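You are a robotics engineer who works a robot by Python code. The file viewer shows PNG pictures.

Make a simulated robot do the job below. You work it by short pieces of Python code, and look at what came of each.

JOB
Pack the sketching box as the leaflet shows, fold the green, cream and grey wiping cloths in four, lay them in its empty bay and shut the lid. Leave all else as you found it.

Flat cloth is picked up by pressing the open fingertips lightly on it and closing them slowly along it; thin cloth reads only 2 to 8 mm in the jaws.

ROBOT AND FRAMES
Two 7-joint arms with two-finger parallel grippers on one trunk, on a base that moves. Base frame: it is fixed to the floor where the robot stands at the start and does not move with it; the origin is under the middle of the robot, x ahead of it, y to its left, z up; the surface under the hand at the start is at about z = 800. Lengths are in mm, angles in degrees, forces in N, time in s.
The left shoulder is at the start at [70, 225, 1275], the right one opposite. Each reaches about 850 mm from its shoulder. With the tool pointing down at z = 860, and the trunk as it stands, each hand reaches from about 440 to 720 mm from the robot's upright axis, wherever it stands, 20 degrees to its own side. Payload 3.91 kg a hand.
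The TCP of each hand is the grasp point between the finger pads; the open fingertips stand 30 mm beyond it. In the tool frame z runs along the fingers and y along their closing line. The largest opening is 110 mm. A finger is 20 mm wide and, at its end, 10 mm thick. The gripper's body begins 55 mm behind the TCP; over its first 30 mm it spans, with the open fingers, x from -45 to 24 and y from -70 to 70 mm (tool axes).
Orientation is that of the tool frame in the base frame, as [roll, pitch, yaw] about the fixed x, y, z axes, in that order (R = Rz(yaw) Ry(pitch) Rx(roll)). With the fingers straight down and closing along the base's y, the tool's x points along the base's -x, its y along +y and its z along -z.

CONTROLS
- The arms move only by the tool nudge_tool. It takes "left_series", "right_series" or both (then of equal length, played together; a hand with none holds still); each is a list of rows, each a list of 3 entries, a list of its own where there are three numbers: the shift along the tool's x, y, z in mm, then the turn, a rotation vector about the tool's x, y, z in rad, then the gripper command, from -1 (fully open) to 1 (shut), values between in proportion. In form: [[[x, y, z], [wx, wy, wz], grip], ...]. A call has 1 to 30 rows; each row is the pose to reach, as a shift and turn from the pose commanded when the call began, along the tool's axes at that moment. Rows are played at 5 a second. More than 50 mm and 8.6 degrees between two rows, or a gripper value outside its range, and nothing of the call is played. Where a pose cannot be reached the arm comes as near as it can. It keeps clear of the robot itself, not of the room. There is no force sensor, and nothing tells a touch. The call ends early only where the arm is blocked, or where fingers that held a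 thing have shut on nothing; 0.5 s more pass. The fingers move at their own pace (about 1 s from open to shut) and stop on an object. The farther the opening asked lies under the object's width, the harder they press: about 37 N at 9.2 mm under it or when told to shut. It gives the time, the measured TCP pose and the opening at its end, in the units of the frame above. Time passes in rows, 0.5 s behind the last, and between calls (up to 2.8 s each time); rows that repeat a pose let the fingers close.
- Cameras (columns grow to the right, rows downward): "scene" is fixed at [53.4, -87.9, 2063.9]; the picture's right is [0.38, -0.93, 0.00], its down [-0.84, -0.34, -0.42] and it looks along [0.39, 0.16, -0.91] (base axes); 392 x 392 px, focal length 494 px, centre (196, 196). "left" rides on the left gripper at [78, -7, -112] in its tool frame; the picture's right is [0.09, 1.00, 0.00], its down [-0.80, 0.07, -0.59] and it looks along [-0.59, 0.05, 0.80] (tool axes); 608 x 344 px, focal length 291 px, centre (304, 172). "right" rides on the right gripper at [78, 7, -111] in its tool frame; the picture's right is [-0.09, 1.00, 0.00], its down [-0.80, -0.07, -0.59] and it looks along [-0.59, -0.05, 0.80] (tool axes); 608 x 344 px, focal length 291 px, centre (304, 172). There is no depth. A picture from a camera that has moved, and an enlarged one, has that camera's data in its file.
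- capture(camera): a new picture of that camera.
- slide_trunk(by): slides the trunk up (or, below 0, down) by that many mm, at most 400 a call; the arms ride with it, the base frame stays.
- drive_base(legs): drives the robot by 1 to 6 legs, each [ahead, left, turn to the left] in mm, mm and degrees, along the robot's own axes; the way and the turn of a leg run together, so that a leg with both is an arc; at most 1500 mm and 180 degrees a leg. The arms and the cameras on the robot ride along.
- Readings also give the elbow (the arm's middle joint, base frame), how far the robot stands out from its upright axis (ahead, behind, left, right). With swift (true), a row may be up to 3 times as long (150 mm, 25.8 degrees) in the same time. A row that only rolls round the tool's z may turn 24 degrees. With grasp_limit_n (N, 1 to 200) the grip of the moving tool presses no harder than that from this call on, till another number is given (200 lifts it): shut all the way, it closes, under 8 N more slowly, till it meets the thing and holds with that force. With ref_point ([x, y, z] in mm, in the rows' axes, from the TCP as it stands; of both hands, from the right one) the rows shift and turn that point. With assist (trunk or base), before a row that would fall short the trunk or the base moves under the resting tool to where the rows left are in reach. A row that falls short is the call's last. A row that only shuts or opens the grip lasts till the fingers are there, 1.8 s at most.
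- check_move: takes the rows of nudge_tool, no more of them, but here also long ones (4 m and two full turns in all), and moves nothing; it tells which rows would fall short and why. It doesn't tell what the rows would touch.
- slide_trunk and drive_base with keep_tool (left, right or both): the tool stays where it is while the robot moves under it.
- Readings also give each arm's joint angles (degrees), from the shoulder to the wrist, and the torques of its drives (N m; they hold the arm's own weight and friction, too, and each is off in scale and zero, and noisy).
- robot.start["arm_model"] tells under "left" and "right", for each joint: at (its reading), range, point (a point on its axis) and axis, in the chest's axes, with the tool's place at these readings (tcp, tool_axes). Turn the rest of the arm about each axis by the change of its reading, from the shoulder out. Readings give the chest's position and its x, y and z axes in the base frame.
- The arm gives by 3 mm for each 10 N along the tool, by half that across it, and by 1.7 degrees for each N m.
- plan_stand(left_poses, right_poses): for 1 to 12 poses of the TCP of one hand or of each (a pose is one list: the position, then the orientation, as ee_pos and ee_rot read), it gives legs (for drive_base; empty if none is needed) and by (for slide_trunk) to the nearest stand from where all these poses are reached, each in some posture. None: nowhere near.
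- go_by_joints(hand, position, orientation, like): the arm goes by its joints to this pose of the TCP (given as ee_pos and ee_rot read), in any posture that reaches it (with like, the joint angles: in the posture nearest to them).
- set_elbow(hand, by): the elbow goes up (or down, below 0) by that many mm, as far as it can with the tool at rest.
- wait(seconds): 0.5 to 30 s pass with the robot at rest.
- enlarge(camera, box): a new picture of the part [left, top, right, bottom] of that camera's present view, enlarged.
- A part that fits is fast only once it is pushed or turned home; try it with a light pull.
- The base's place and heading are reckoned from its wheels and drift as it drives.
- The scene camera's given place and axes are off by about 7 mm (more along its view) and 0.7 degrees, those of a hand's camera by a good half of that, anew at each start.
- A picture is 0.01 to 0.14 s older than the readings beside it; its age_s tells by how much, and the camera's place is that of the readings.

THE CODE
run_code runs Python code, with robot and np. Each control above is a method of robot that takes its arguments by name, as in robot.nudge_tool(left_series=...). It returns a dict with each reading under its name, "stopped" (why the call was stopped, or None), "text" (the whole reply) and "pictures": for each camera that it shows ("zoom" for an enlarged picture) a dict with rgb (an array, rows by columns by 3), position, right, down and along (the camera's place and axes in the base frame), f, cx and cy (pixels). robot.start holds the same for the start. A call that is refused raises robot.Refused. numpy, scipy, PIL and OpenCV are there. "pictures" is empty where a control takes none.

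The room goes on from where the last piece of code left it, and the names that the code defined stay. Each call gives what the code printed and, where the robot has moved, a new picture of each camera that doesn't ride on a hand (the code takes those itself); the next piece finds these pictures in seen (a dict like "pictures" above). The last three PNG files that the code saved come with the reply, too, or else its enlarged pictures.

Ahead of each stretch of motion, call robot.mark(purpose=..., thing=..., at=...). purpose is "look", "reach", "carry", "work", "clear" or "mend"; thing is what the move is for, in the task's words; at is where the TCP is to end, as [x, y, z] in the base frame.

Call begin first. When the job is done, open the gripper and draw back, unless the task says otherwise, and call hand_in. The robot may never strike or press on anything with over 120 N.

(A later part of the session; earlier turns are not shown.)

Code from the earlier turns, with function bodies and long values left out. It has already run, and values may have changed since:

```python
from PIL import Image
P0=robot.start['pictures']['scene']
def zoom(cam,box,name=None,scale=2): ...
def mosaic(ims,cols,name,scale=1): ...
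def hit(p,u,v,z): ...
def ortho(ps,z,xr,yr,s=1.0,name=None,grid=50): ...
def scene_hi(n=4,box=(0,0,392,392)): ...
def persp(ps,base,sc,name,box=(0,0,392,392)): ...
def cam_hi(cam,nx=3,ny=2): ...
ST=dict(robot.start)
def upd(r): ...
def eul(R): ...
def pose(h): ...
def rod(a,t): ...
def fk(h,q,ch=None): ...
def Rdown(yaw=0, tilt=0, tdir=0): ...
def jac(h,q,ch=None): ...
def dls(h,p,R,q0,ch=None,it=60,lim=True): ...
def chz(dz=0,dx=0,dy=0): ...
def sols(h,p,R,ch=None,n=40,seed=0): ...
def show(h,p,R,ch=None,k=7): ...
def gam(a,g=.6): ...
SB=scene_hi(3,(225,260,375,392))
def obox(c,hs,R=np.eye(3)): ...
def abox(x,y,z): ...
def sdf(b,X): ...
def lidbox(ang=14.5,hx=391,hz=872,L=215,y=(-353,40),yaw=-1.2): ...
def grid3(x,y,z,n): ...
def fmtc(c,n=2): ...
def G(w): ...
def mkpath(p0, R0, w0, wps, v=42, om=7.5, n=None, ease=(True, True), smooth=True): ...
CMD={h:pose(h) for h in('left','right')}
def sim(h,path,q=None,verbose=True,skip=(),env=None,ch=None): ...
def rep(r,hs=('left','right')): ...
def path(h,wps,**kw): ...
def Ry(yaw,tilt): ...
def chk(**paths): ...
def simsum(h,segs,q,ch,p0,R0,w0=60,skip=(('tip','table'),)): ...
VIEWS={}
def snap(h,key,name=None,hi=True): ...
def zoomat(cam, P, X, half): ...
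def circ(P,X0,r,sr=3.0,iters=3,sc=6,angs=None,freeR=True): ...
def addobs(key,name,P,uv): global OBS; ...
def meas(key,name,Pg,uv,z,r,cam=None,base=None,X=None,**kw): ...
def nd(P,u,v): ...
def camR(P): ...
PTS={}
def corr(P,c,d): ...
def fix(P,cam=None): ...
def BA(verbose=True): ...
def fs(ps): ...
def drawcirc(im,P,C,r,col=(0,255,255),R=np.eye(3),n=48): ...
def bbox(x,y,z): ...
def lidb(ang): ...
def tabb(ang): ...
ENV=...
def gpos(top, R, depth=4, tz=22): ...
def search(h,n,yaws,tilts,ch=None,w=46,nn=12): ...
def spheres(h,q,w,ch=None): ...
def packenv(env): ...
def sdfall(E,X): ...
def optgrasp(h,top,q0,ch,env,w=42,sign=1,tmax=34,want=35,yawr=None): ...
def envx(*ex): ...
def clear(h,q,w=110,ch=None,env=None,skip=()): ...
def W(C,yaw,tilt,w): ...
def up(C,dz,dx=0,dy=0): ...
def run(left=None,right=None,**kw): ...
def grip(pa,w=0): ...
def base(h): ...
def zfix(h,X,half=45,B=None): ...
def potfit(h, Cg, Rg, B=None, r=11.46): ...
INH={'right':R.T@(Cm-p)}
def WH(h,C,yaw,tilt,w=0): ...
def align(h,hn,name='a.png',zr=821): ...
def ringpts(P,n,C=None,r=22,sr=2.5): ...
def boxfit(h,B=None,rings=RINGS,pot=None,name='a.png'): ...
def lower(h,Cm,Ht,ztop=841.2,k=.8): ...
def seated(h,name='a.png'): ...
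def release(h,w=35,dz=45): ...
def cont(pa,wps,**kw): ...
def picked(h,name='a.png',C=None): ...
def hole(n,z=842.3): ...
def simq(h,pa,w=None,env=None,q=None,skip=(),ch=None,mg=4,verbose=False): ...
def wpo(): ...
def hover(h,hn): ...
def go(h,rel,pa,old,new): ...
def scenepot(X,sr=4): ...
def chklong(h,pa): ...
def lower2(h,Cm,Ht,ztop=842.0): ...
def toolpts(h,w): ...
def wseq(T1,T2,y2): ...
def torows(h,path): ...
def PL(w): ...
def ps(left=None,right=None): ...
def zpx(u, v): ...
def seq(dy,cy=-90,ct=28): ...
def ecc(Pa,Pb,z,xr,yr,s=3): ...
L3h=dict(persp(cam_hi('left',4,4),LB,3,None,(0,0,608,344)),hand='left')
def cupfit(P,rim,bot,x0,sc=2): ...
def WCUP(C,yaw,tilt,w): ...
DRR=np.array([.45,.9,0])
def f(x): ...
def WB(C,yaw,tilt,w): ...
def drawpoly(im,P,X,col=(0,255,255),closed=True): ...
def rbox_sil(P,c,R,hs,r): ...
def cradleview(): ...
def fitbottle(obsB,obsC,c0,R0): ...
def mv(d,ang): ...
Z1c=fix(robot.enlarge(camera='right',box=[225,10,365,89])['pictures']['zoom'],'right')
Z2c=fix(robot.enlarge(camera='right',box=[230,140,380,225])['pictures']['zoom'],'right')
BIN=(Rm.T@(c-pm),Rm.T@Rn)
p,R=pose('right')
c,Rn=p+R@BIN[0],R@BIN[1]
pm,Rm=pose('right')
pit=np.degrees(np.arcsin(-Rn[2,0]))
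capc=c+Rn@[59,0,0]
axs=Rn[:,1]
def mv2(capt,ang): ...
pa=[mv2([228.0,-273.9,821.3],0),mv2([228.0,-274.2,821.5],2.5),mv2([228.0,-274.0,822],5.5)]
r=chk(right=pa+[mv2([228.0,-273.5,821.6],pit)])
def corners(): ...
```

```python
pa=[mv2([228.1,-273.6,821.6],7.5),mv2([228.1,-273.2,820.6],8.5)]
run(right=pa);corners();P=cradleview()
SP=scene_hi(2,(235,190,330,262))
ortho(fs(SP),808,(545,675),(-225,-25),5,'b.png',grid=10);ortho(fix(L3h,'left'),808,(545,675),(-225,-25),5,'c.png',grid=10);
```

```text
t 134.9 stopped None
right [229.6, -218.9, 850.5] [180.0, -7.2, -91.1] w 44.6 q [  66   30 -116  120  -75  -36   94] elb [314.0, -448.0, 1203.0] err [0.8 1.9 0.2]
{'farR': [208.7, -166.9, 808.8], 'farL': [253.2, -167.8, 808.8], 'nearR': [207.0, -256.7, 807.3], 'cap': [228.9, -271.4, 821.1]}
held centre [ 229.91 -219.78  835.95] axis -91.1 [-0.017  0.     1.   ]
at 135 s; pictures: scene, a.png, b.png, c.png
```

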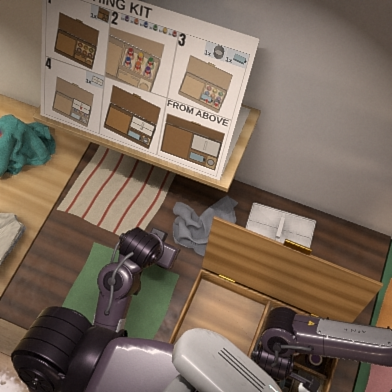

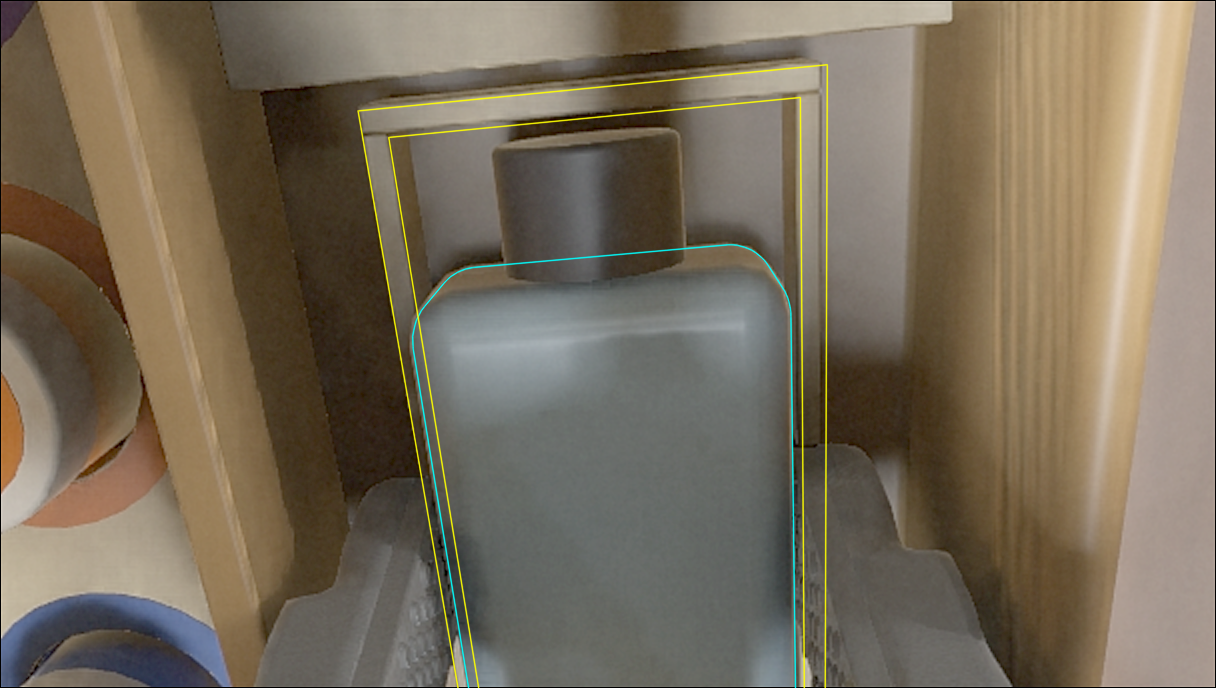

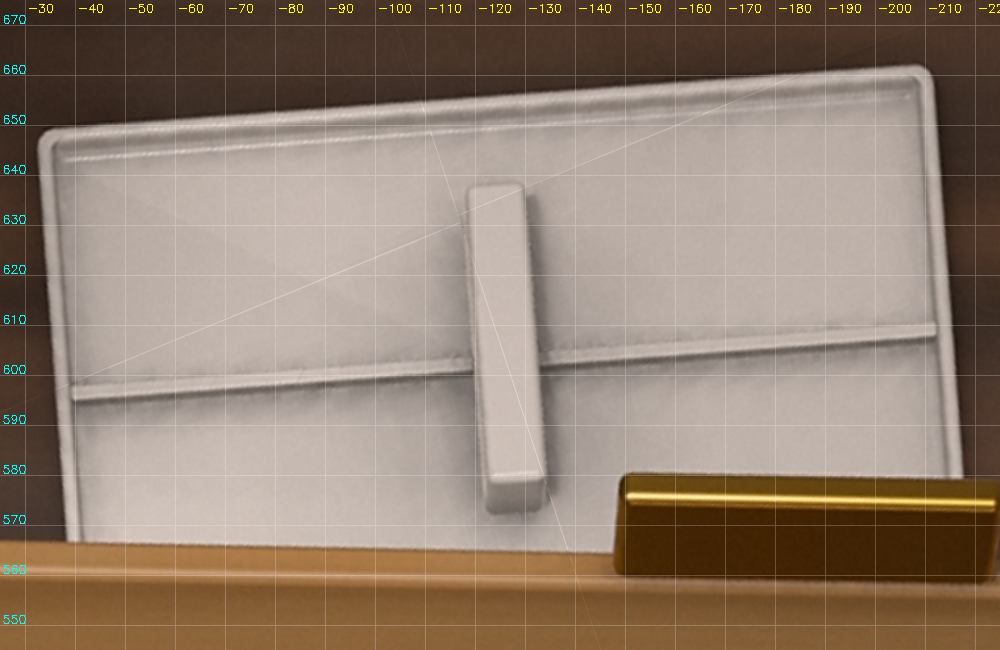

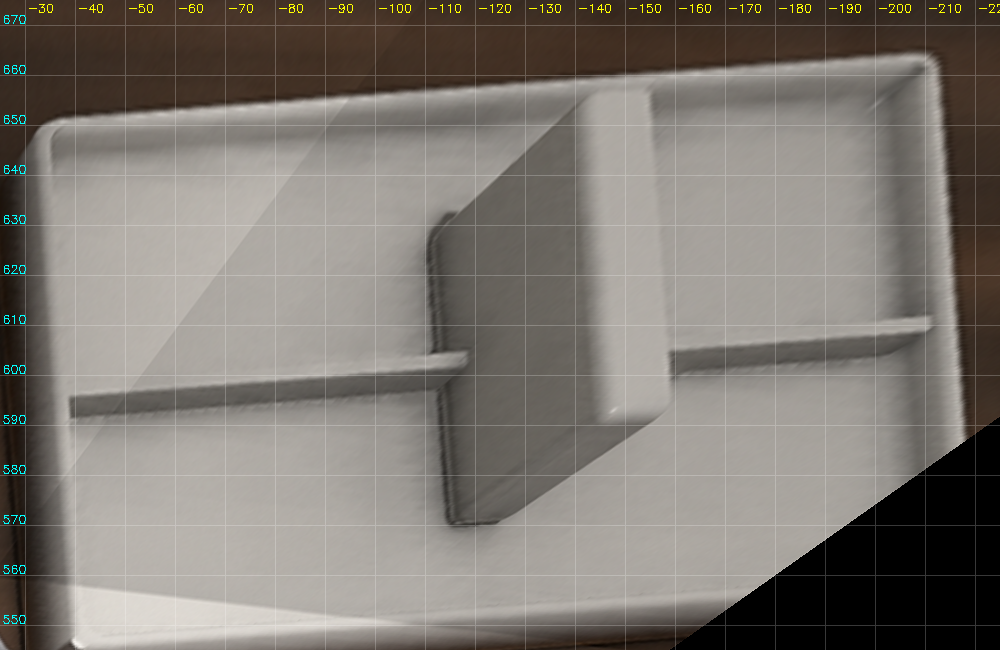

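```python
BO=(PTS['hy']+PTS['ho'])/2;BO[2]=0;print(BO,np.degrees(np.arctan2(*(PTS['hr']-PTS['hg'])[[0,1]])))
ortho(fs(SB),844,(265,400),(-360,-150),6,'b.png',grid=5)
Rc=fix(VIEWS['R0']);Lc=fix(VIEWS['L0'])
ENV['in_bot']=obox([229.5,-220,822],[22,52,14]);ENV.pop('pal');ENV.pop('palh')
PC=np.array([603.5,-125.8,821])+DRR;T=8
def WP(C,yaw,tilt,w): R=Ry(yaw,tilt);return (gpos(C,R,depth=2.3),R,w)
rel=release('right',49.5,50)
for T in(4,10):
    pa=cont(rel,[WP([270,-300,915],75,2,40),WP([340,-410,920],55,6,36),WP([420,-452,925],40,8,34),WP([530,-440,925],28,8,34),WP([595,-300,910],12,T,34),WP(up(PC,60,0,-20),4.1,T,34),WP(PC,4.1,T,34)],om=8.4,ease=(False,True))
    q=simq('right',pa,env=envx('in_bot'),verbose=(T==4));chk(right=pa[:30])
```

```text
[ 330.86463817 -254.1364313     0.        ] 1.1340992088813018
0 [ 229 -221  851] q [  66   31 -116  121  -74  -36   92] e0 elb [ 311 -452 1206] fing-fw:-0 fing-dx:2 tip-fw:5
1 [ 229 -221  860] q [  67   31 -115  122  -76  -36   94] e0 elb [ 312 -453 1211] fing-fw:-0 tip-fw:5 tip-dx:8
2 [ 229 -221  900] q [  74   31 -115  129  -80  -30  101] e0 elb [ 324 -450 1238] tip-fw:5 tip-dx:24 fing-fw:27
3 [ 244 -253  919] q [  77   45 -114  134  -75  -29   94] e0 elb [ 288 -511 1263] tip-fw:30 tip-dx:41 tip-in_cup:44
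4 [ 262 -287  932] q [  80   60 -113  136  -70  -26   85] e0 elb [ 233 -562 1284] tip-in_cup:48 tip-rw:53 tip-fw:54
5 [ 281 -322  936] q [  82   71 -112  134  -66  -22   77] e0 elb [ 184 -589 1296] tip-rw:37 tip-in_cup:51 tip-dx:59
6 [ 300 -358  937] q [  83   78 -112  131  -64  -18   73] e0 elb [ 149 -602 1304] tip-rw:38 body-lid:47 tip-in_cup:60
7 [ 321 -393  939] q [  84   83 -111  126  -63  -15   70] e0 elb [ 127 -607 1308] tip-rw:43 body-lid:47 tip-lid:65
8 [ 350 -421  940] q [  85   83 -110  120  -62  -11   71] e0 elb [ 123 -608 1309] tip-rw:58 body-lid:62 tip-bw:73
9 [ 383 -444  943] q [  86   82 -109  113  -62   -7   73] e0 elb [ 133 -606 1310] body-lid:58 tip-lid:68 fing-lid:73
10 [ 422 -454  944] q [  86   77 -108  106  -61   -5   77] e0 elb [ 156 -600 1309] body-lid:33 fing-lid:67 tip-lid:69
11 [ 462 -452  944] q [  86   70 -107   98  -62   -3   81] e0 elb [ 190 -587 1307] body-lid:19 roll-lid:61 fing-lid:67
12 [ 502 -447  944] q [  86   63 -106   89  -62   -1   85] e0 elb [ 223 -570 1304] body-lid:30 roll-lid:58 w6-lid:70
13 [ 540 -434  944] q [  85   55 -105   80  -63    1   90] e0 elb [ 257 -547 1301] body-lid:35 roll-lid:61 w6-lid:69
14 [ 563 -401  941] q [  85   47 -104   75  -65    1   97] e0 elb [ 287 -519 1295] body-lid:43 w6-lid:54 roll-lid:55
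15 [ 579 -364  937] q [  84   40 -104   70  -66    0  103] e0 elb [ 310 -491 1290] cam-lid:21 w6-lid:49 roll-lid:59
16 [ 589 -325  933] q [  83   33 -103   65  -68    0  109] e0 elb [ 329 -460 1284] cam-lid:14 body-wall:53 w6-lid:55
17 [ 595 -285  928] q [  82   27 -102   61  -69   -1  114] e0 elb [ 343 -430 1277] cam-lid:20 body-wall:50 w6-wall:51
18 [ 598 -245  923] q [  81   21 -102   58  -69   -1  119] e0 elb [ 353 -401 1271] cam-lid:24 w6-wall:49 body-wall:49
19 [ 600 -205  918] q [  80   15 -101   53  -70   -2  122] e0 elb [ 361 -368 1265] cam-lid:27 cam-tab:43 w6-wall:47
20 [ 602 -166  910] q [  79    7 -101   46  -70   -2  125] e0 elb [ 364 -330 1258] cam-lid:31 w6-wall:46 body-wall:49
21 [ 602 -136  886] q [  76   -1 -103   36  -68    0  125] e0 elb [ 360 -288 1242] cam-lid:38 w6-wall:45 body-wall:51
22 [ 602 -127  857] q [  72   -7 -106   25  -65    2  121] e0 elb [ 350 -256 1225] tip-table:26 fore-tab:31 w6-wall:44
23 [ 602 -125  841] q [  69  -13 -110   14  -63    7  119] e0 elb [ 338 -226 1213] tip-table:10 fore-tab:14 fore-lid:30
right 24 rows q [  69  -13 -110   14  -63    7  119] elb [ 338. -226. 1213.] err0.1 lim4@2 j5 | fing-fw:-0@0 fing-dx:2@0 tip-fw:5@0 tip-dx:8@0 tip-table:10@23 cam-lid:14@16 fore-tab:14@23
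['every row is in reach']
right 24 rows q [  71    0 -103   39  -58   -8  126] elb [ 352. -294. 1216.] err0.1 lim4@2 j5 | fing-fw:-0@0 fing-dx:2@0 tip-fw:5@0 cam-lid:6@16 tip-dx:8@0 tip-table:9@23 fore-tab:12@23
['every row is in reach']
at 135 s; pictures: scene, b.png
```

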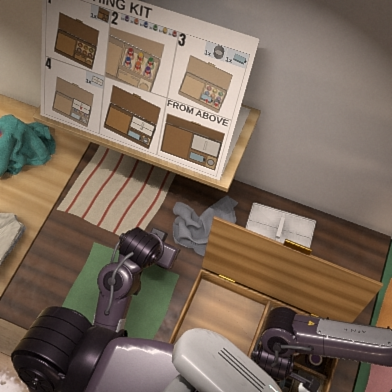

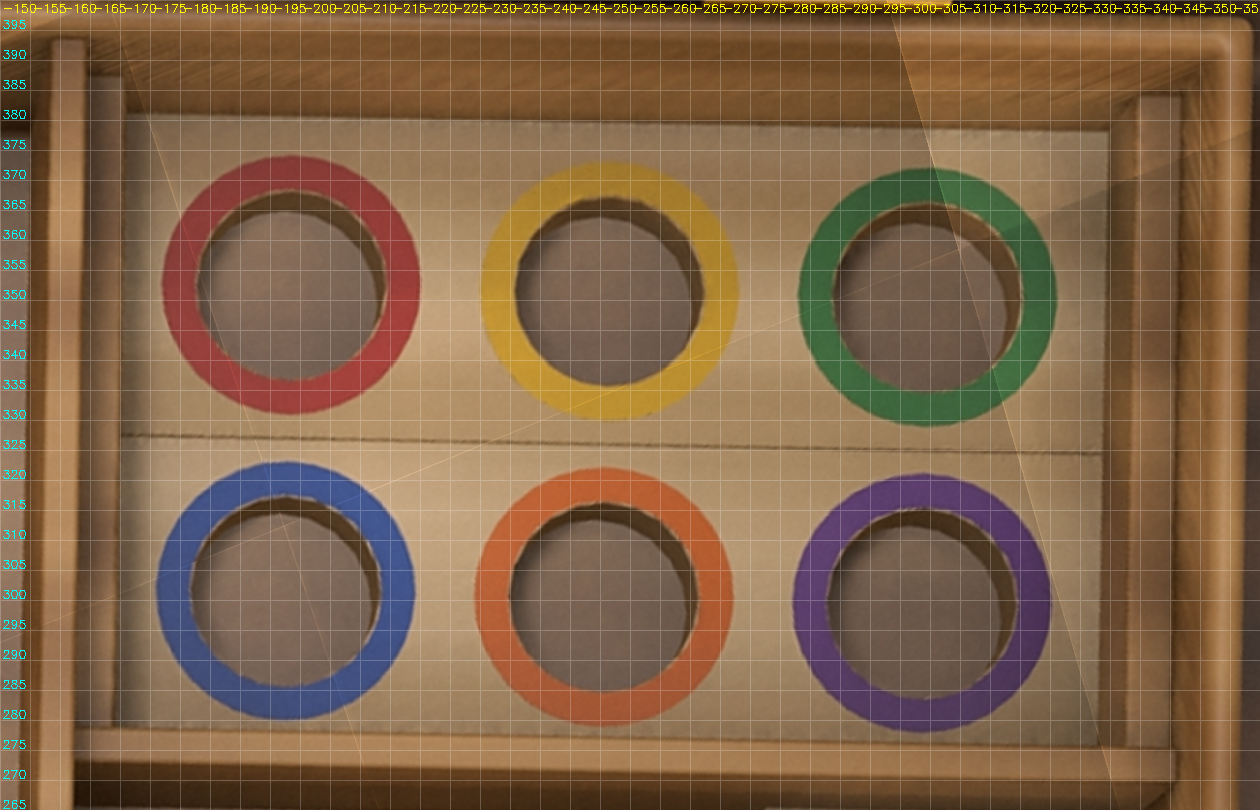

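```python
PH=np.array([330.4,-252.9,865]);T=8
def palseq(T):
    a=[WP([270,-300,915],75,2,40),WP([340,-410,920],58,6,36),WP([420,-455,915],45,8,34),WP([535,-440,895],32,8,34),WP([600,-300,875],14,T,34),WP(up(PC,36,0,-22),4.1,T,34),WP(PC,4.1,T,34)]
    b=[WP(up(PC,30,0,-14),4.1,T,12),WP([600,-300,865],12,T,12),WP([555,-455,890],25,T,12),WP([430,-490,915],20,T,12),WP([325,-410,920],6,T,12),WP(up(PH,52,-8,-20),-1.1,T,12),WP(PH,-1.1,T,12)]
    return a,b
for dy,dz in((0,0),(0,-45),(0,-80),(90,0),(90,-45)):
  for T in(5,10):
    print(dy,dz,T);a,b=palseq(T);ch=chz(dz,0,dy)
    pa=cont(rel,a,om=8.4);q=simq('right',pa[3:],env=envx('table'),ch=ch);pb_=mkpath(*pa[-1],b);simq('right',pb_,q=q,env=envx('table'),ch=ch)
```

```text
0 0 5
right 21 rows q [  69   -9 -102   20  -63   -1  117] elb [ 343. -247. 1212.] err0.1 lim5@0 j5 | fore-tab:16@20 tip-fw:19@0 body-lid:25@8 cam-lid:25@13 fore-lid:31@20 tip-dx:33@0 tip-rw:38@3
right 22 rows q [  70   49 -106  120  -66  -31  158] elb [ 269. -524. 1244.] err0.1 lim9@19 j7 | tip-in_o:12@21 tip-in_y:14@21 tip-in_b:26@21 tip-in_r:26@21 tip-in_p:28@21 tip-in_g:29@21 cam-lid:32@5
0 0 10
right 21 rows q [ 69   1 -99  38 -59 -11 123] elb [ 350. -296. 1210.] err0.1 lim5@0 j5 | fore-tab:10@20 tip-fw:19@0 cam-lid:22@13 body-lid:25@8 fore-lid:25@20 w6-lid:30@13 tip-dx:33@0
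right 22 rows q [  70   50 -108  123  -63  -38  158] elb [ 264. -528. 1243.] err0.1 lim9@19 j7 | tip-in_o:11@21 tip-in_y:15@21 cam-lid:24@5 tip-in_b:26@21 tip-in_r:27@21 fore-tab:27@0 tip-in_p:27@21
0 -45 5
right 21 rows q [ 72  -1 -90  34 -70 -12 119] elb [ 355. -286. 1181.] err12.1 lim4@1 j4 | fore-tab:8@20 tip-fw:19@0 fore-lid:23@20 body-lid:25@8 cam-lid:25@13 tip-dx:33@0 tip-rw:38@3
right 22 rows q [  74   50 -102  126  -74  -27  164] elb [ 269. -530. 1215.] err0.8 lim4@19 j5 | tip-in_o:12@21 tip-in_y:14@21 fore-tab:25@0 tip-in_b:26@21 tip-in_r:26@21 tip-in_p:28@21 tip-in_g:29@21
0 -45 10
right 21 rows q [ 70   5 -89  46 -67 -19 123] elb [ 353. -320. 1174.] err12.1 lim4@1 j4 | fore-tab:2@20 fore-lid:15@20 tip-fw:19@0 cam-lid:22@13 body-lid:25@8 w6-lid:30@13 tip-dx:33@0
right 22 rows q [ 70  52 -99 128 -75 -35 165] elb [ 259. -535. 1204.] err3.4 lim4@18 j5 | tip-in_o:11@21 tip-in_y:15@21 fore-tab:19@0 cam-lid:24@5 tip-in_b:26@21 tip-in_r:27@21 tip-in_p:27@21
0 -80 5
right 21 rows q [ 78   2 -98  42 -72  -5 127] elb [ 364. -300. 1176.] err24.5 lim4@0 j4 | fore-tab:7@20 fore-lid:21@20 tip-fw:24@0 body-lid:25@8 tip-dx:25@0 cam-lid:25@13 tip-in_o:33@0
right 22 rows q [ 77  51 -97 130 -80 -22 168] elb [ 267. -534. 1192.] err10.5 lim4@16 j5 | tip-in_o:12@21 tip-in_y:13@21 fore-tab:25@0 tip-in_b:26@21 tip-in_r:27@21 tip-in_p:27@21 tip-in_g:28@21
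0 -80 10
right 21 rows q [ 77   7 -96  53 -68 -12 131] elb [ 363. -328. 1172.] err24.4 lim4@0 j4 | fore-tab:2@20 fore-lid:15@20 cam-lid:22@13 tip-fw:24@0 body-lid:25@8 tip-dx:25@0 w6-lid:31@13
right 22 rows q [ 73  53 -95 132 -80 -30 168] elb [ 257. -540. 1181.] err13.8 lim4@17 j4 | tip-in_o:10@21 tip-in_y:13@21 fore-tab:19@0 cam-lid:24@5 tip-in_p:25@21 tip-in_b:27@21 tip-in_g:27@21
90 0 5
right 21 rows q [  72   10 -103   41  -61   -2  119] elb [ 353. -255. 1222.] err0.0 lim8@1 j4 | tip-fw:19@0 fore-tab:21@20 body-lid:25@8 cam-lid:25@13 tip-dx:33@0 fore-lid:36@20 tip-rw:38@3
right 22 rows q [  78   66 -116  122  -56  -27  140] elb [ 205. -488. 1284.] err0.0 lim16@19 j4 | tip-in_o:12@21 tip-in_y:14@21 tip-in_b:26@21 tip-in_r:26@21 tip-in_p:28@21 tip-in_g:29@21 cam-lid:32@5
90 0 10
right 21 rows q [  71   16 -102   52  -57   -9  122] elb [ 347. -285. 1221.] err0.0 lim8@1 j4 | fore-tab:13@20 tip-fw:19@0 cam-lid:22@13 body-lid:25@8 fore-lid:27@20 w6-lid:28@13 tip-dx:33@0
right 22 rows q [  77   69 -117  125  -51  -33  137] elb [ 191. -495. 1283.] err0.0 lim13@19 j4 | tip-in_o:11@21 tip-in_y:15@21 cam-lid:24@5 tip-in_b:26@21 tip-in_r:27@21 tip-in_p:27@21 fore-tab:28@0
90 -45 5
right 21 rows q [ 67  15 -77  46 -73 -22 111] elb [ 343. -279. 1162.] err9.9 lim4@0 j4 | fore-tab:-2@20 fore-lid:12@20 tip-fw:21@0 body-lid:25@8 cam-lid:25@13 tip-dx:26@0 tip-in_o:35@0
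right 22 rows q [ 53  71 -79 127 -74 -27 142] elb [ 168. -498. 1208.] err0.0 lim4@19 j5 | tip-in_o:12@21 tip-in_y:14@21 fore-tab:14@0 tip-in_b:26@21 fore-lid:26@0 tip-in_r:26@21 tip-in_p:28@21
90 -45 10
right 21 rows q [ 64  20 -77  56 -69 -26 113] elb [ 333. -305. 1154.] err9.9 lim4@0 j4 | fore-tab:-9@20 fore-lid:2@20 tip-fw:21@0 cam-lid:22@13 body-lid:25@8 tip-dx:26@0 w6-lid:27@13
right 22 rows q [ 51  74 -79 130 -68 -33 140] elb [ 154. -504. 1214.] err0.0 lim8@19 j4 | fore-tab:7@0 tip-in_o:11@21 tip-in_y:15@21 fore-lid:17@0 cam-lid:24@5 tip-in_b:26@21 tip-in_r:27@21
at 135 s; pictures: none, as the robot has not moved
```

```python
T=5;a,b=palseq(T)
pa=cont(rel,a[:-1],om=8.4,ease=(False,True));simq('right',pa,env=envx('in_bot'));r=chk(right=pa+[a[-1]]);assert 'every row' in r['text']
go('right',rel,pa,'bottle','palette')
B=base('right');R6h=dict(persp(cam_hi('right',4,4),B,3,None,(0,0,608,344)),hand='right')
ortho(fix(R6h),808,(530,675),(-235,-25),5,'b.png',grid=10)
persp(scene_hi(2,(235,290,355,392)),P0,7,'p.png',(235,290,355,392))
simq('right',path('right',[WP(up(PC,15),4.1,T,34),a[-1]]),verbose=True);
```

```text
right 22 rows q [  74    2 -101   39  -66   -4  124] elb [ 359. -303. 1236.] err0.1 lim4@2 j5 | fing-fw:-0@0 fing-dx:2@0 tip-fw:5@0 tip-dx:8@0 tip-ins:16@0 tip-table:20@0 fing-in_b:23@0
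['every row is in reach']
t 136.7 stopped None
right [229.2, -219.9, 900.4] [180.0, -7.1, -91.1] w 49.8 q [  81   26 -122  130  -74  -27  105] elb [343.0, -430.0, 1265.0] err [0.4 0.9 0.1]
t 141.6 stopped None
right [602.4, -146.4, 877.0] [179.9, 4.8, -175.9] w 35.6 q [  77    2 -107   42  -65    1  128] elb [362.0, -307.0, 1246.0] err [0.4 0.6 0.4]
0 [ 602 -134  869] q [  75   -1 -108   36  -64    2  127] e0 elb [ 360 -285 1239] tip-table:39 cam-lid:40 fore-tab:43
1 [ 602 -125  852] q [  73   -6 -110   29  -62    4  126] e0 elb [ 353 -263 1227] tip-table:21 fore-tab:27 fore-lid:43
2 [ 602 -125  841] q [  71   -8 -111   25  -61    5  124] e0 elb [ 348 -252 1219] tip-table:10 fore-tab:17 fore-lid:33
right 3 rows q [  71   -8 -111   25  -61    5  124] elb [ 348. -252. 1219.] err0.1 lim15@2 j2 | tip-table:10@2 fore-tab:17@2 fore-lid:33@2 fing-table:37@2 cam-lid:40@0 w6-wall:48@2 w5-lid:50@2
at 142 s; pictures: scene, b.png, p.png
```

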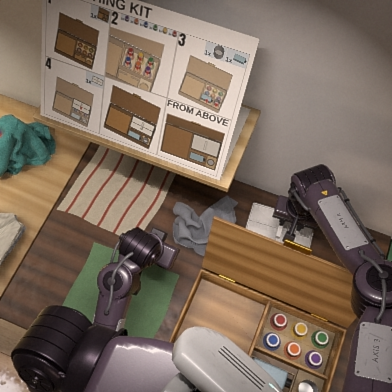

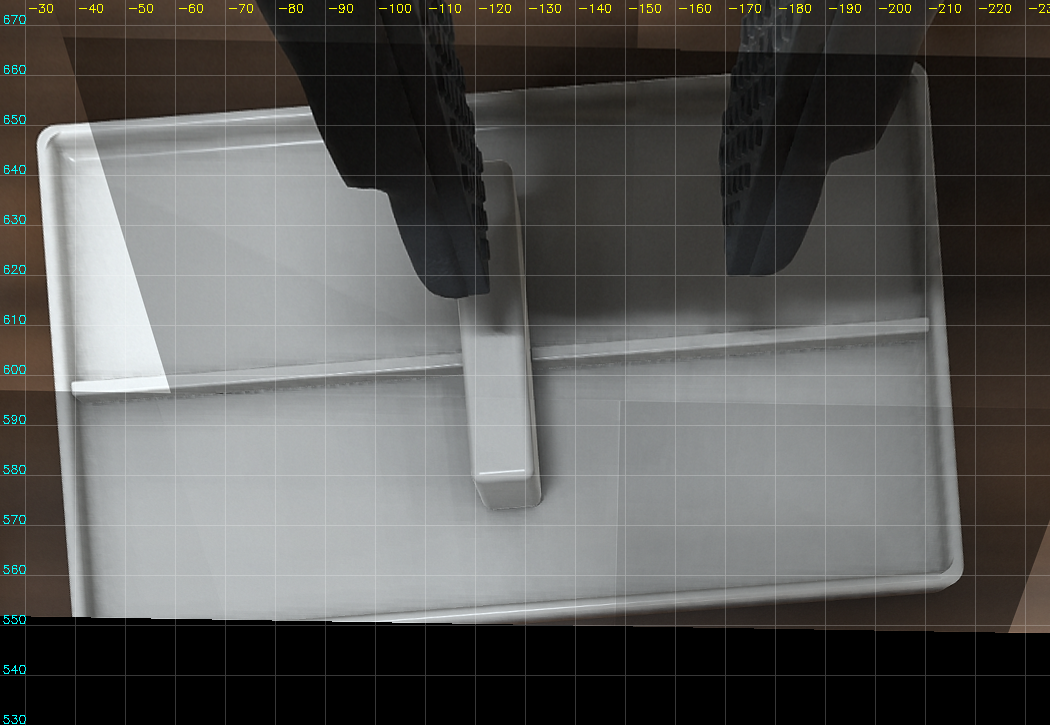

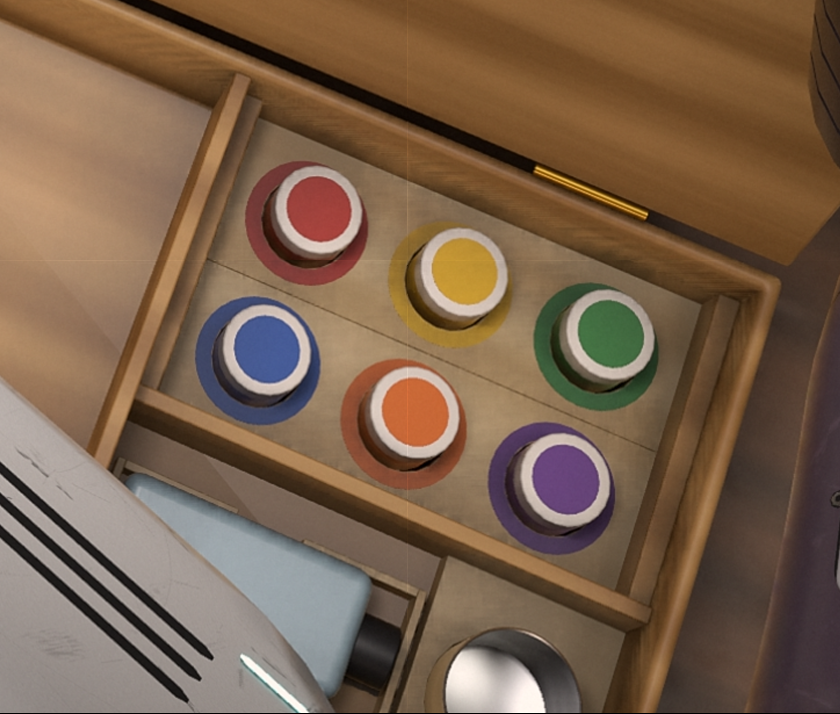

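```python
PC=np.array([604.1,-124.8,821.])
pa=path('right',[WP(up(PC,16),4.2,T,34),WP(PC,4.2,T,34)])
run(right=grip(pa),grasp_limit_n=22)
p,R=pose('right');v=R.T@(PC-p);print(v);v[1]=0;INH['right']=v;dyaw=(eul(R)[2]+180)-4.2
PH=np.array([330.3,-252.7,865]);YP=-1.1
wps=[WH('right',*a) for a in((up(PC,32,0,-10),4.2,T),([598,-300,868],10,T),([555,-465,890],22,T),([430,-495,915],18,T),([322,-410,920],6,T),(up(PH,52,-8,-18),YP,T),(up(PH,30),YP,T))]
pa=path('right',wps);simq('right',pa,12);r=chk(right=pa)
def palclear(pa):
    Pp=grid3((-51,51),(-90,90),(-21,-13),(5,9,2))@Rdown(0)@np.eye(3);E=packenv(envx('table'));out=[]
    for p,R,w in pa:
        Rw=R@Ry(0,T).T;X=p+R@INH['right']+grid3((-51,51),(-90,90),(-21,-13),(7,13,2))@Rw.T;D=sdfall(E,X).min(1);out.append('%s%.0f'%(E[3][D.argmin()],D.min()))
    print(out)
palclear(pa);print(ST['right_width'])
```

```text
t 144.6 stopped None
right [602.5, -125.1, 840.5] [180.0, 4.7, -175.8] w 11.6 q [  71   -8 -110   26  -62    4  124] elb [348.0, -257.0, 1220.0] err [ 0.3 -0.2 -0.1]
[-0.01443409  0.18201323 19.56697889]
right 22 rows q [  81   48 -113  125  -66  -26  164] elb [ 284. -521. 1281.] err0.1 lim7@20 j7 | cam-lid:26@6 tip-table:31@0 fore-tab:37@0 tip-rw:39@18 tip-in_o:42@21 tip-in_y:44@21 tip-bw:45@21
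['every row is in reach']
['wall37', 'wall36', 'wall35', 'wall35', 'wall35', 'wall35', 'wall37', 'wall42', 'wall50', 'wall67', 'lid66', 'lid59', 'lid50', 'lid34', 'lid16', 'lid27', 'rw30', 'lid28', 'lid26', 'lid27', 'rw18', 'bw5']
11.6
at 145 s; pictures: scene
```

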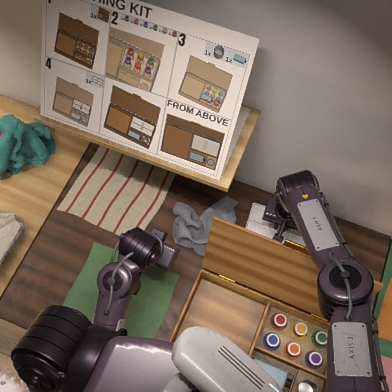

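```python
robot.mark(purpose='carry',thing='palette',at=WH('right',PH,YP,T)[0].round().tolist())
run(right=pa)
p,R=pose('right');print((p+R@INH['right']).round(2))
V=snap('right','R7');im=gam(V['rgb'],.7).copy();Vc=fix(V);Rw=R@Ry(0,T).T
drawpoly(im,Vc,[p+R@INH['right']+Rw@[i*51,j*89.5,-13] for i,j in((1,1),(1,-1),(-1,-1),(-1,1))])
Rc_=rod([0,0,1],np.radians(-1.1))
drawpoly(im,Vc,[np.r_[PH[:2],850]+Rc_@[i*54.8,j*93,0] for i,j in((1,1),(1,-1),(-1,-1),(-1,1))],(255,255,0))
Image.fromarray(im).save('a.png')
ortho(fs(scene_hi(2,(245,290,355,385))),882,(255,400),(-365,-145),5,'b.png',grid=10);
```

```text
t 150.1 stopped None
right [329.0, -252.0, 914.0] [180.0, 4.8, 178.9] w 11.6 q [  84   46 -116  125  -66  -25  167] elb [290.0, -518.0, 1287.0] err [ 0.4  0.7 -0.5]
[ 330.65 -252.03  894.5 ]
at 150 s; pictures: scene, a.png, b.png
```

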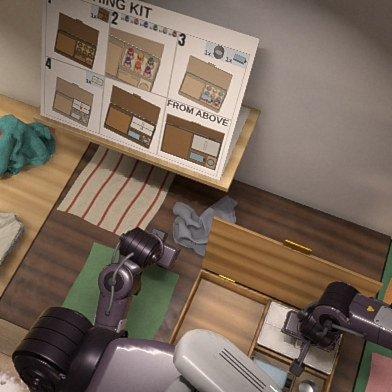

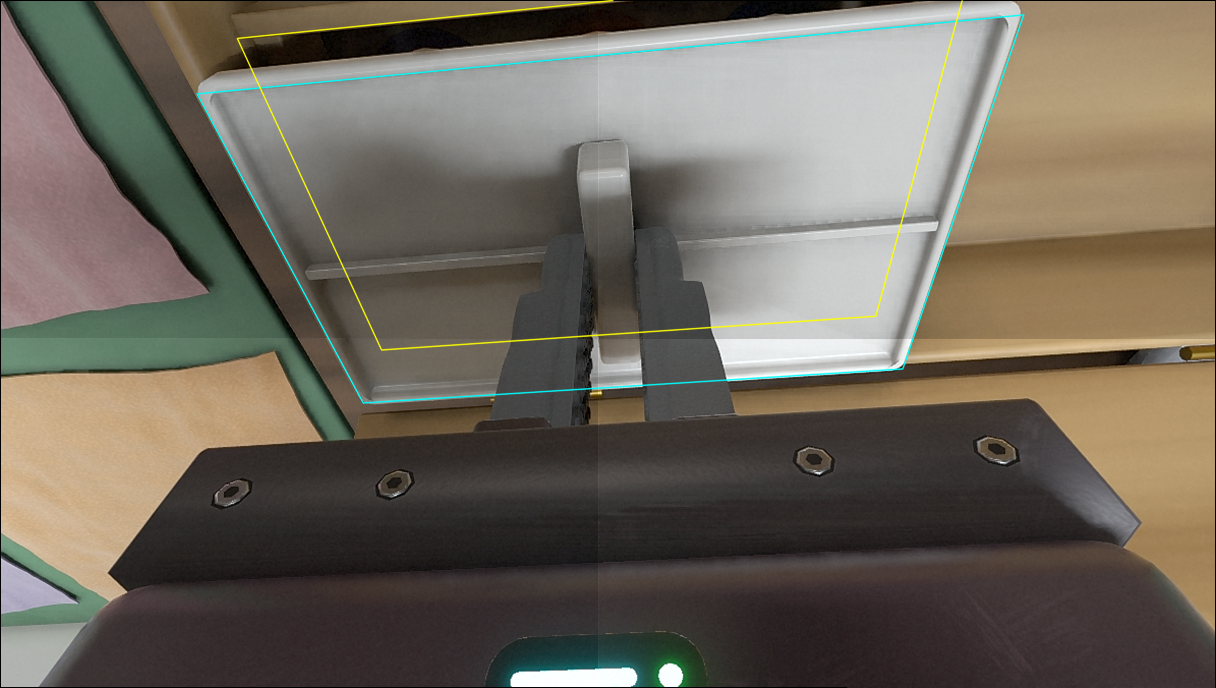

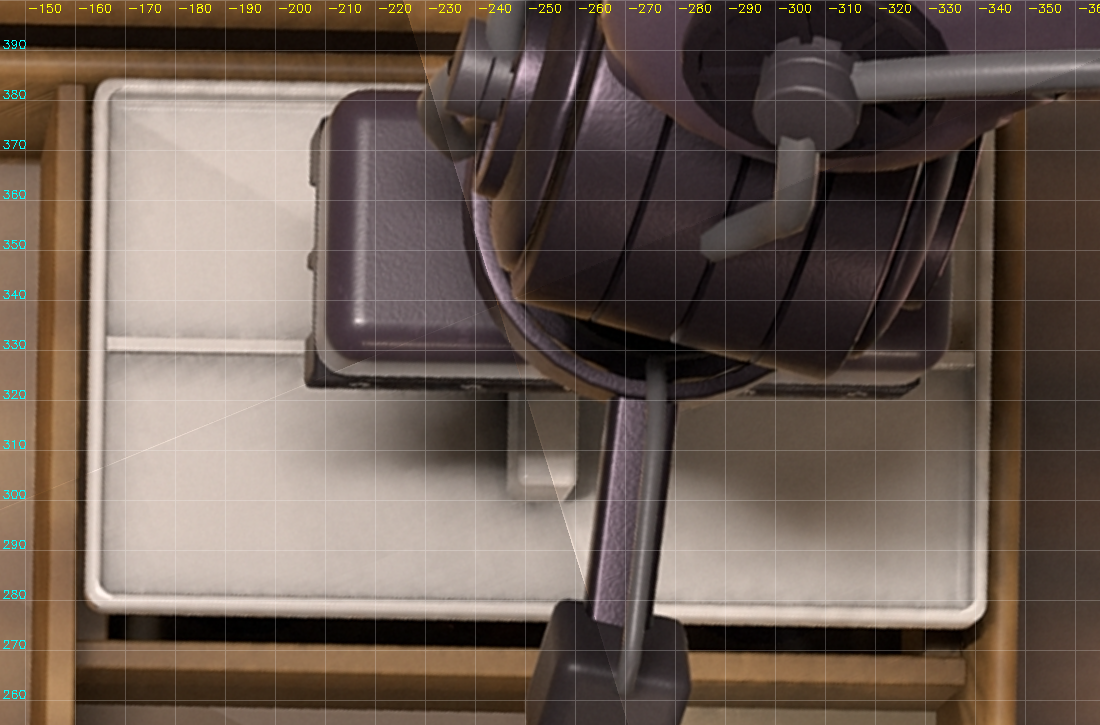

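```python
p,R=CMD['right']
run(right=[(p+[.4,-.7,-d],R,0) for d in(3,10,18,25,29.3)])
p,R=pose('right');print((p+R@INH['right']).round(2))
V=snap('right','R8');im=gam(V['rgb'],.7).copy();Vc=fix(V);Rw=R@Ry(0,T).T
drawpoly(im,Vc,[p+R@INH['right']+Rw@[i*52.3,j*90,-13] for i,j in((1,1),(1,-1),(-1,-1),(-1,1))]);Image.fromarray(im).save('a.png')
```

```text
t 151.3 stopped None
right [329.6, -252.7, 886.0] [180.0, 4.8, 178.9] w 11.6 q [  80   45 -117  121  -62  -28  163] elb [291.0, -514.0, 1271.0] err [0.6 0.7 0.8]
[ 331.25 -252.73  866.5 ]
at 151 s; pictures: scene, a.png
```

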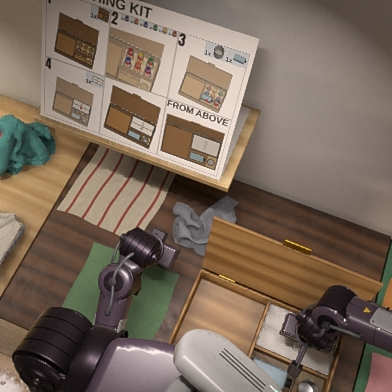

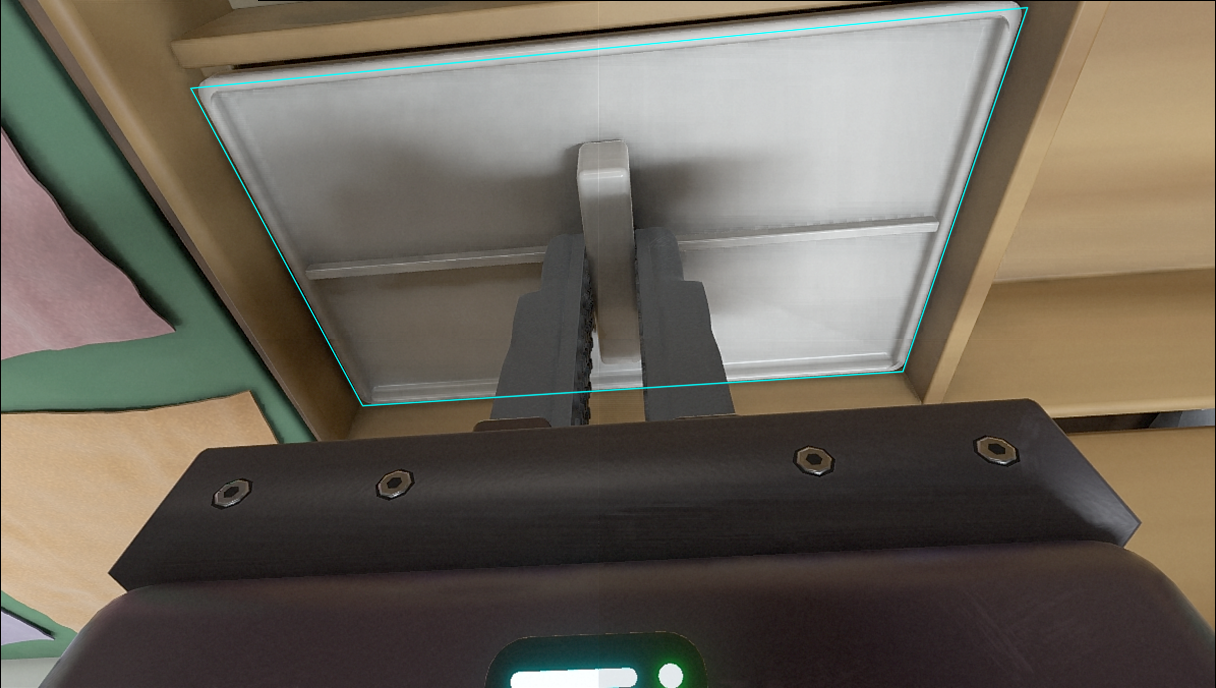

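```python
rel=release('right',30,50);rel=rel[:2]+[(rel[0][0]+[-8,-4,42],rel[0][1],34),(rel[0][0]+[-18,-14,62],Ry(6,6),34)]
r=chk(right=rel);assert 'every row' in r['text']
robot.mark(purpose='clear',thing='palette',at=rel[-1][0].round().tolist())
run(right=rel)
S3=scene_hi();H3=fix(persp(S3,P0,3,'p.png'),'scene')
z=zoom('scene',[0,300,92,392]);mosaic([z['rgb']],1,'a.png',2)
for uv in((0,958),(70,992),(0,1055),(38,1075),(0,1120),(70,1160)): print(uv,[hit(H3,*uv,z).round().tolist() for z in(800,400,0)])
```

```text
['every row is in reach']
t 153.2 stopped None
right [311.9, -266.2, 947.3] [-179.9, 6.1, -173.9] w 34.3 q [  88   52 -115  133  -69  -25  162] elb [269.0, -541.0, 1304.0] err [ 0.9  1.2 -0.7]
(0, 958) [[100.0, 455.0, 800.0], [112.0, 625.0, 400.0], [124.0, 796.0, 0.0]]
(70, 992) [[98.0, 386.0, 800.0], [109.0, 535.0, 400.0], [121.0, 683.0, 0.0]]
(0, 1055) [[32.0, 413.0, 800.0], [23.0, 570.0, 400.0], [14.0, 727.0, 0.0]]
(38, 1075) [[30.0, 376.0, 800.0], [20.0, 521.0, 400.0], [11.0, 667.0, 0.0]]
(0, 1120) [[-12.0, 386.0, 800.0], [-35.0, 535.0, 400.0], [-58.0, 683.0, 0.0]]
(70, 1160) [[-17.0, 318.0, 800.0], [-41.0, 446.0, 400.0], [-66.0, 573.0, 0.0]]
at 153 s; pictures: scene, p.png, a.png
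```

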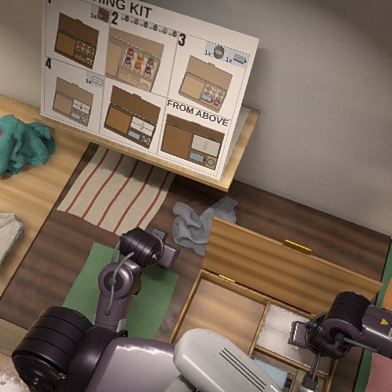

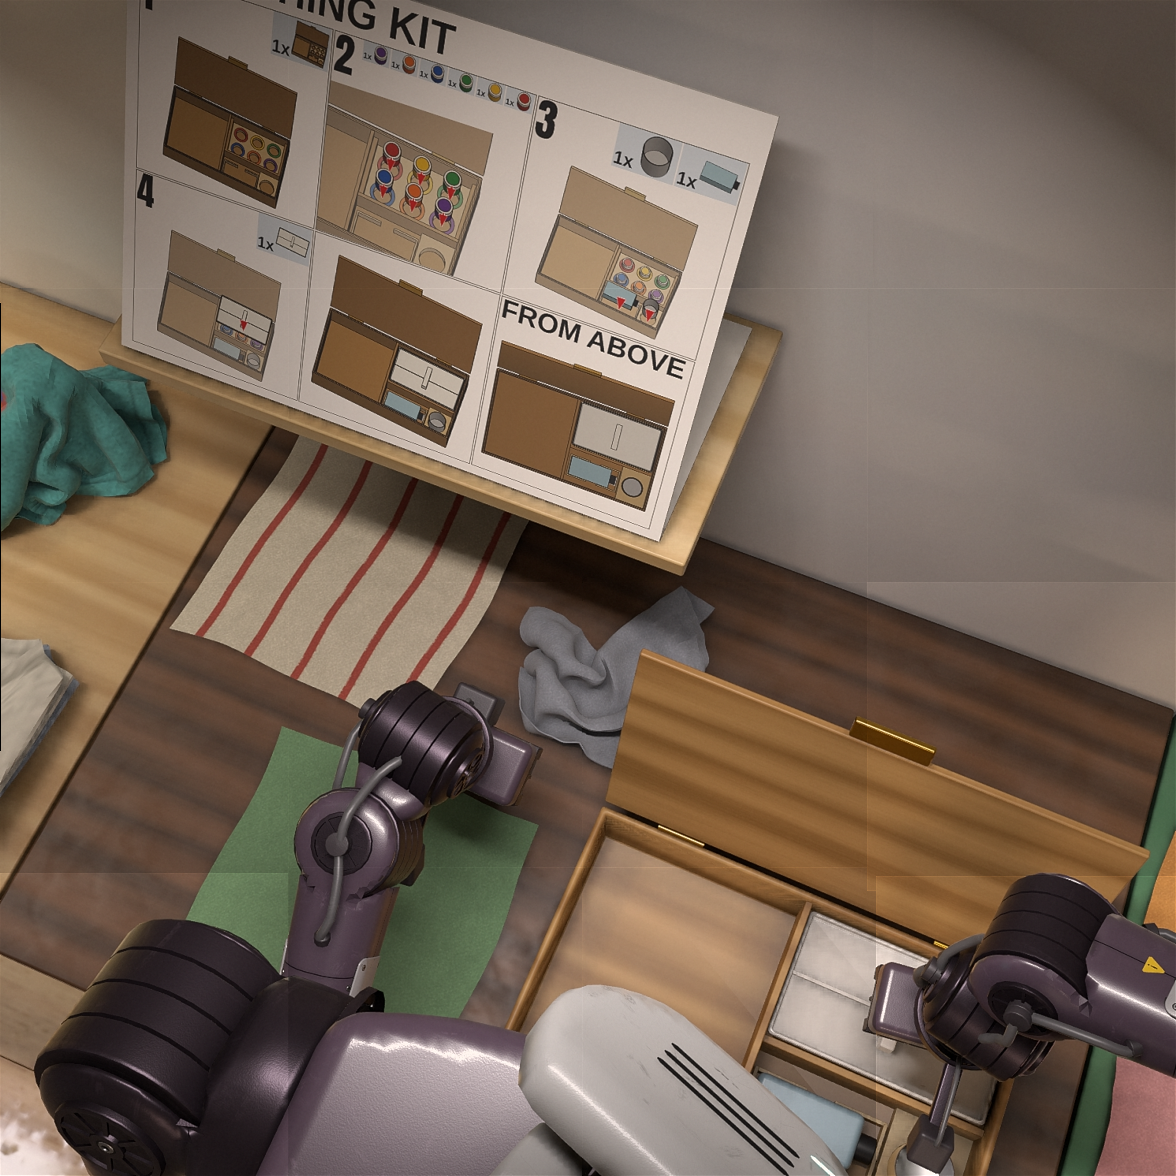

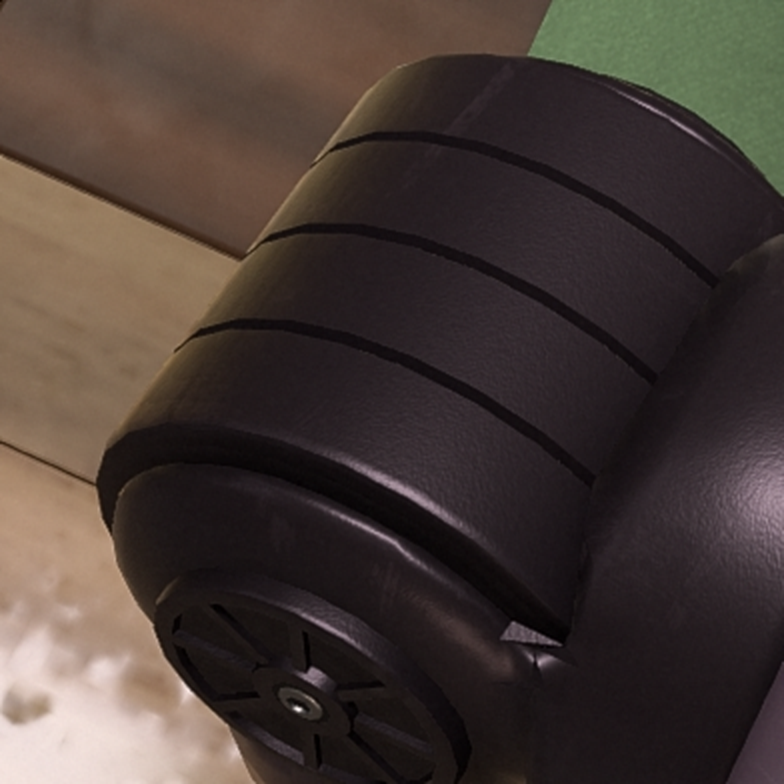

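```python
robot.mark(purpose='reach',thing='green wiping cloth',at=[250,125,835])
r=upd(robot.drive_base(legs=[[-165,130,0],[0,170,0]]));print(r['text'])
for h in CMD: CMD[h]=pose(h)
S4=scene_hi();H4=fix(persp(S4,P0,3,'p.png'),'scene')
snap('left','L5','l.png');snap('right','R9','r.png');
```

```text
t: 156.5
left_ee_pos: [214.5, 426.2, 961.3]
left_ee_rot: [-179.8, 20.0, 177.3]
left_width: 59.7
left_joint angles: [-23.7, -7.0, 5.7, 134.0, -20.1, -90.0, 8.4]
left_joint torques: [2.42, -1.25, 0.25, 8.32, 0.1, 0.25, 0.14]
left_elbow: [-194.0, 399.0, 1038.0]
right_ee_pos: [150.1, 34.0, 947.8]
right_ee_rot: [-179.8, 6.1, -173.8]
right_width: 34.3
right_joint angles: [88.1, 52.2, -115.3, 133.4, -68.7, -25.0, 161.5]
right_joint torques: [10.29, 1.32, 6.79, 3.04, -0.01, -0.1, 0.02]
right_elbow: [108.0, -241.0, 1304.0]
trunk travel left (down, up): [-814.0, 126.0]
robot x, y, heading: [-159.8, 207.4, 0.5]
stands out: [400.0, 260.0, 290.0, 520.0]
chest position: [-158.2, 209.0, 1319.1]
chest axes: [[1.0, 0.0037, -0.0025], [-0.0037, 1.0, -0.0003], [0.0025, 0.0003, 1.0]]
at 156 s; pictures: scene, p.png, l.png, r.png
```

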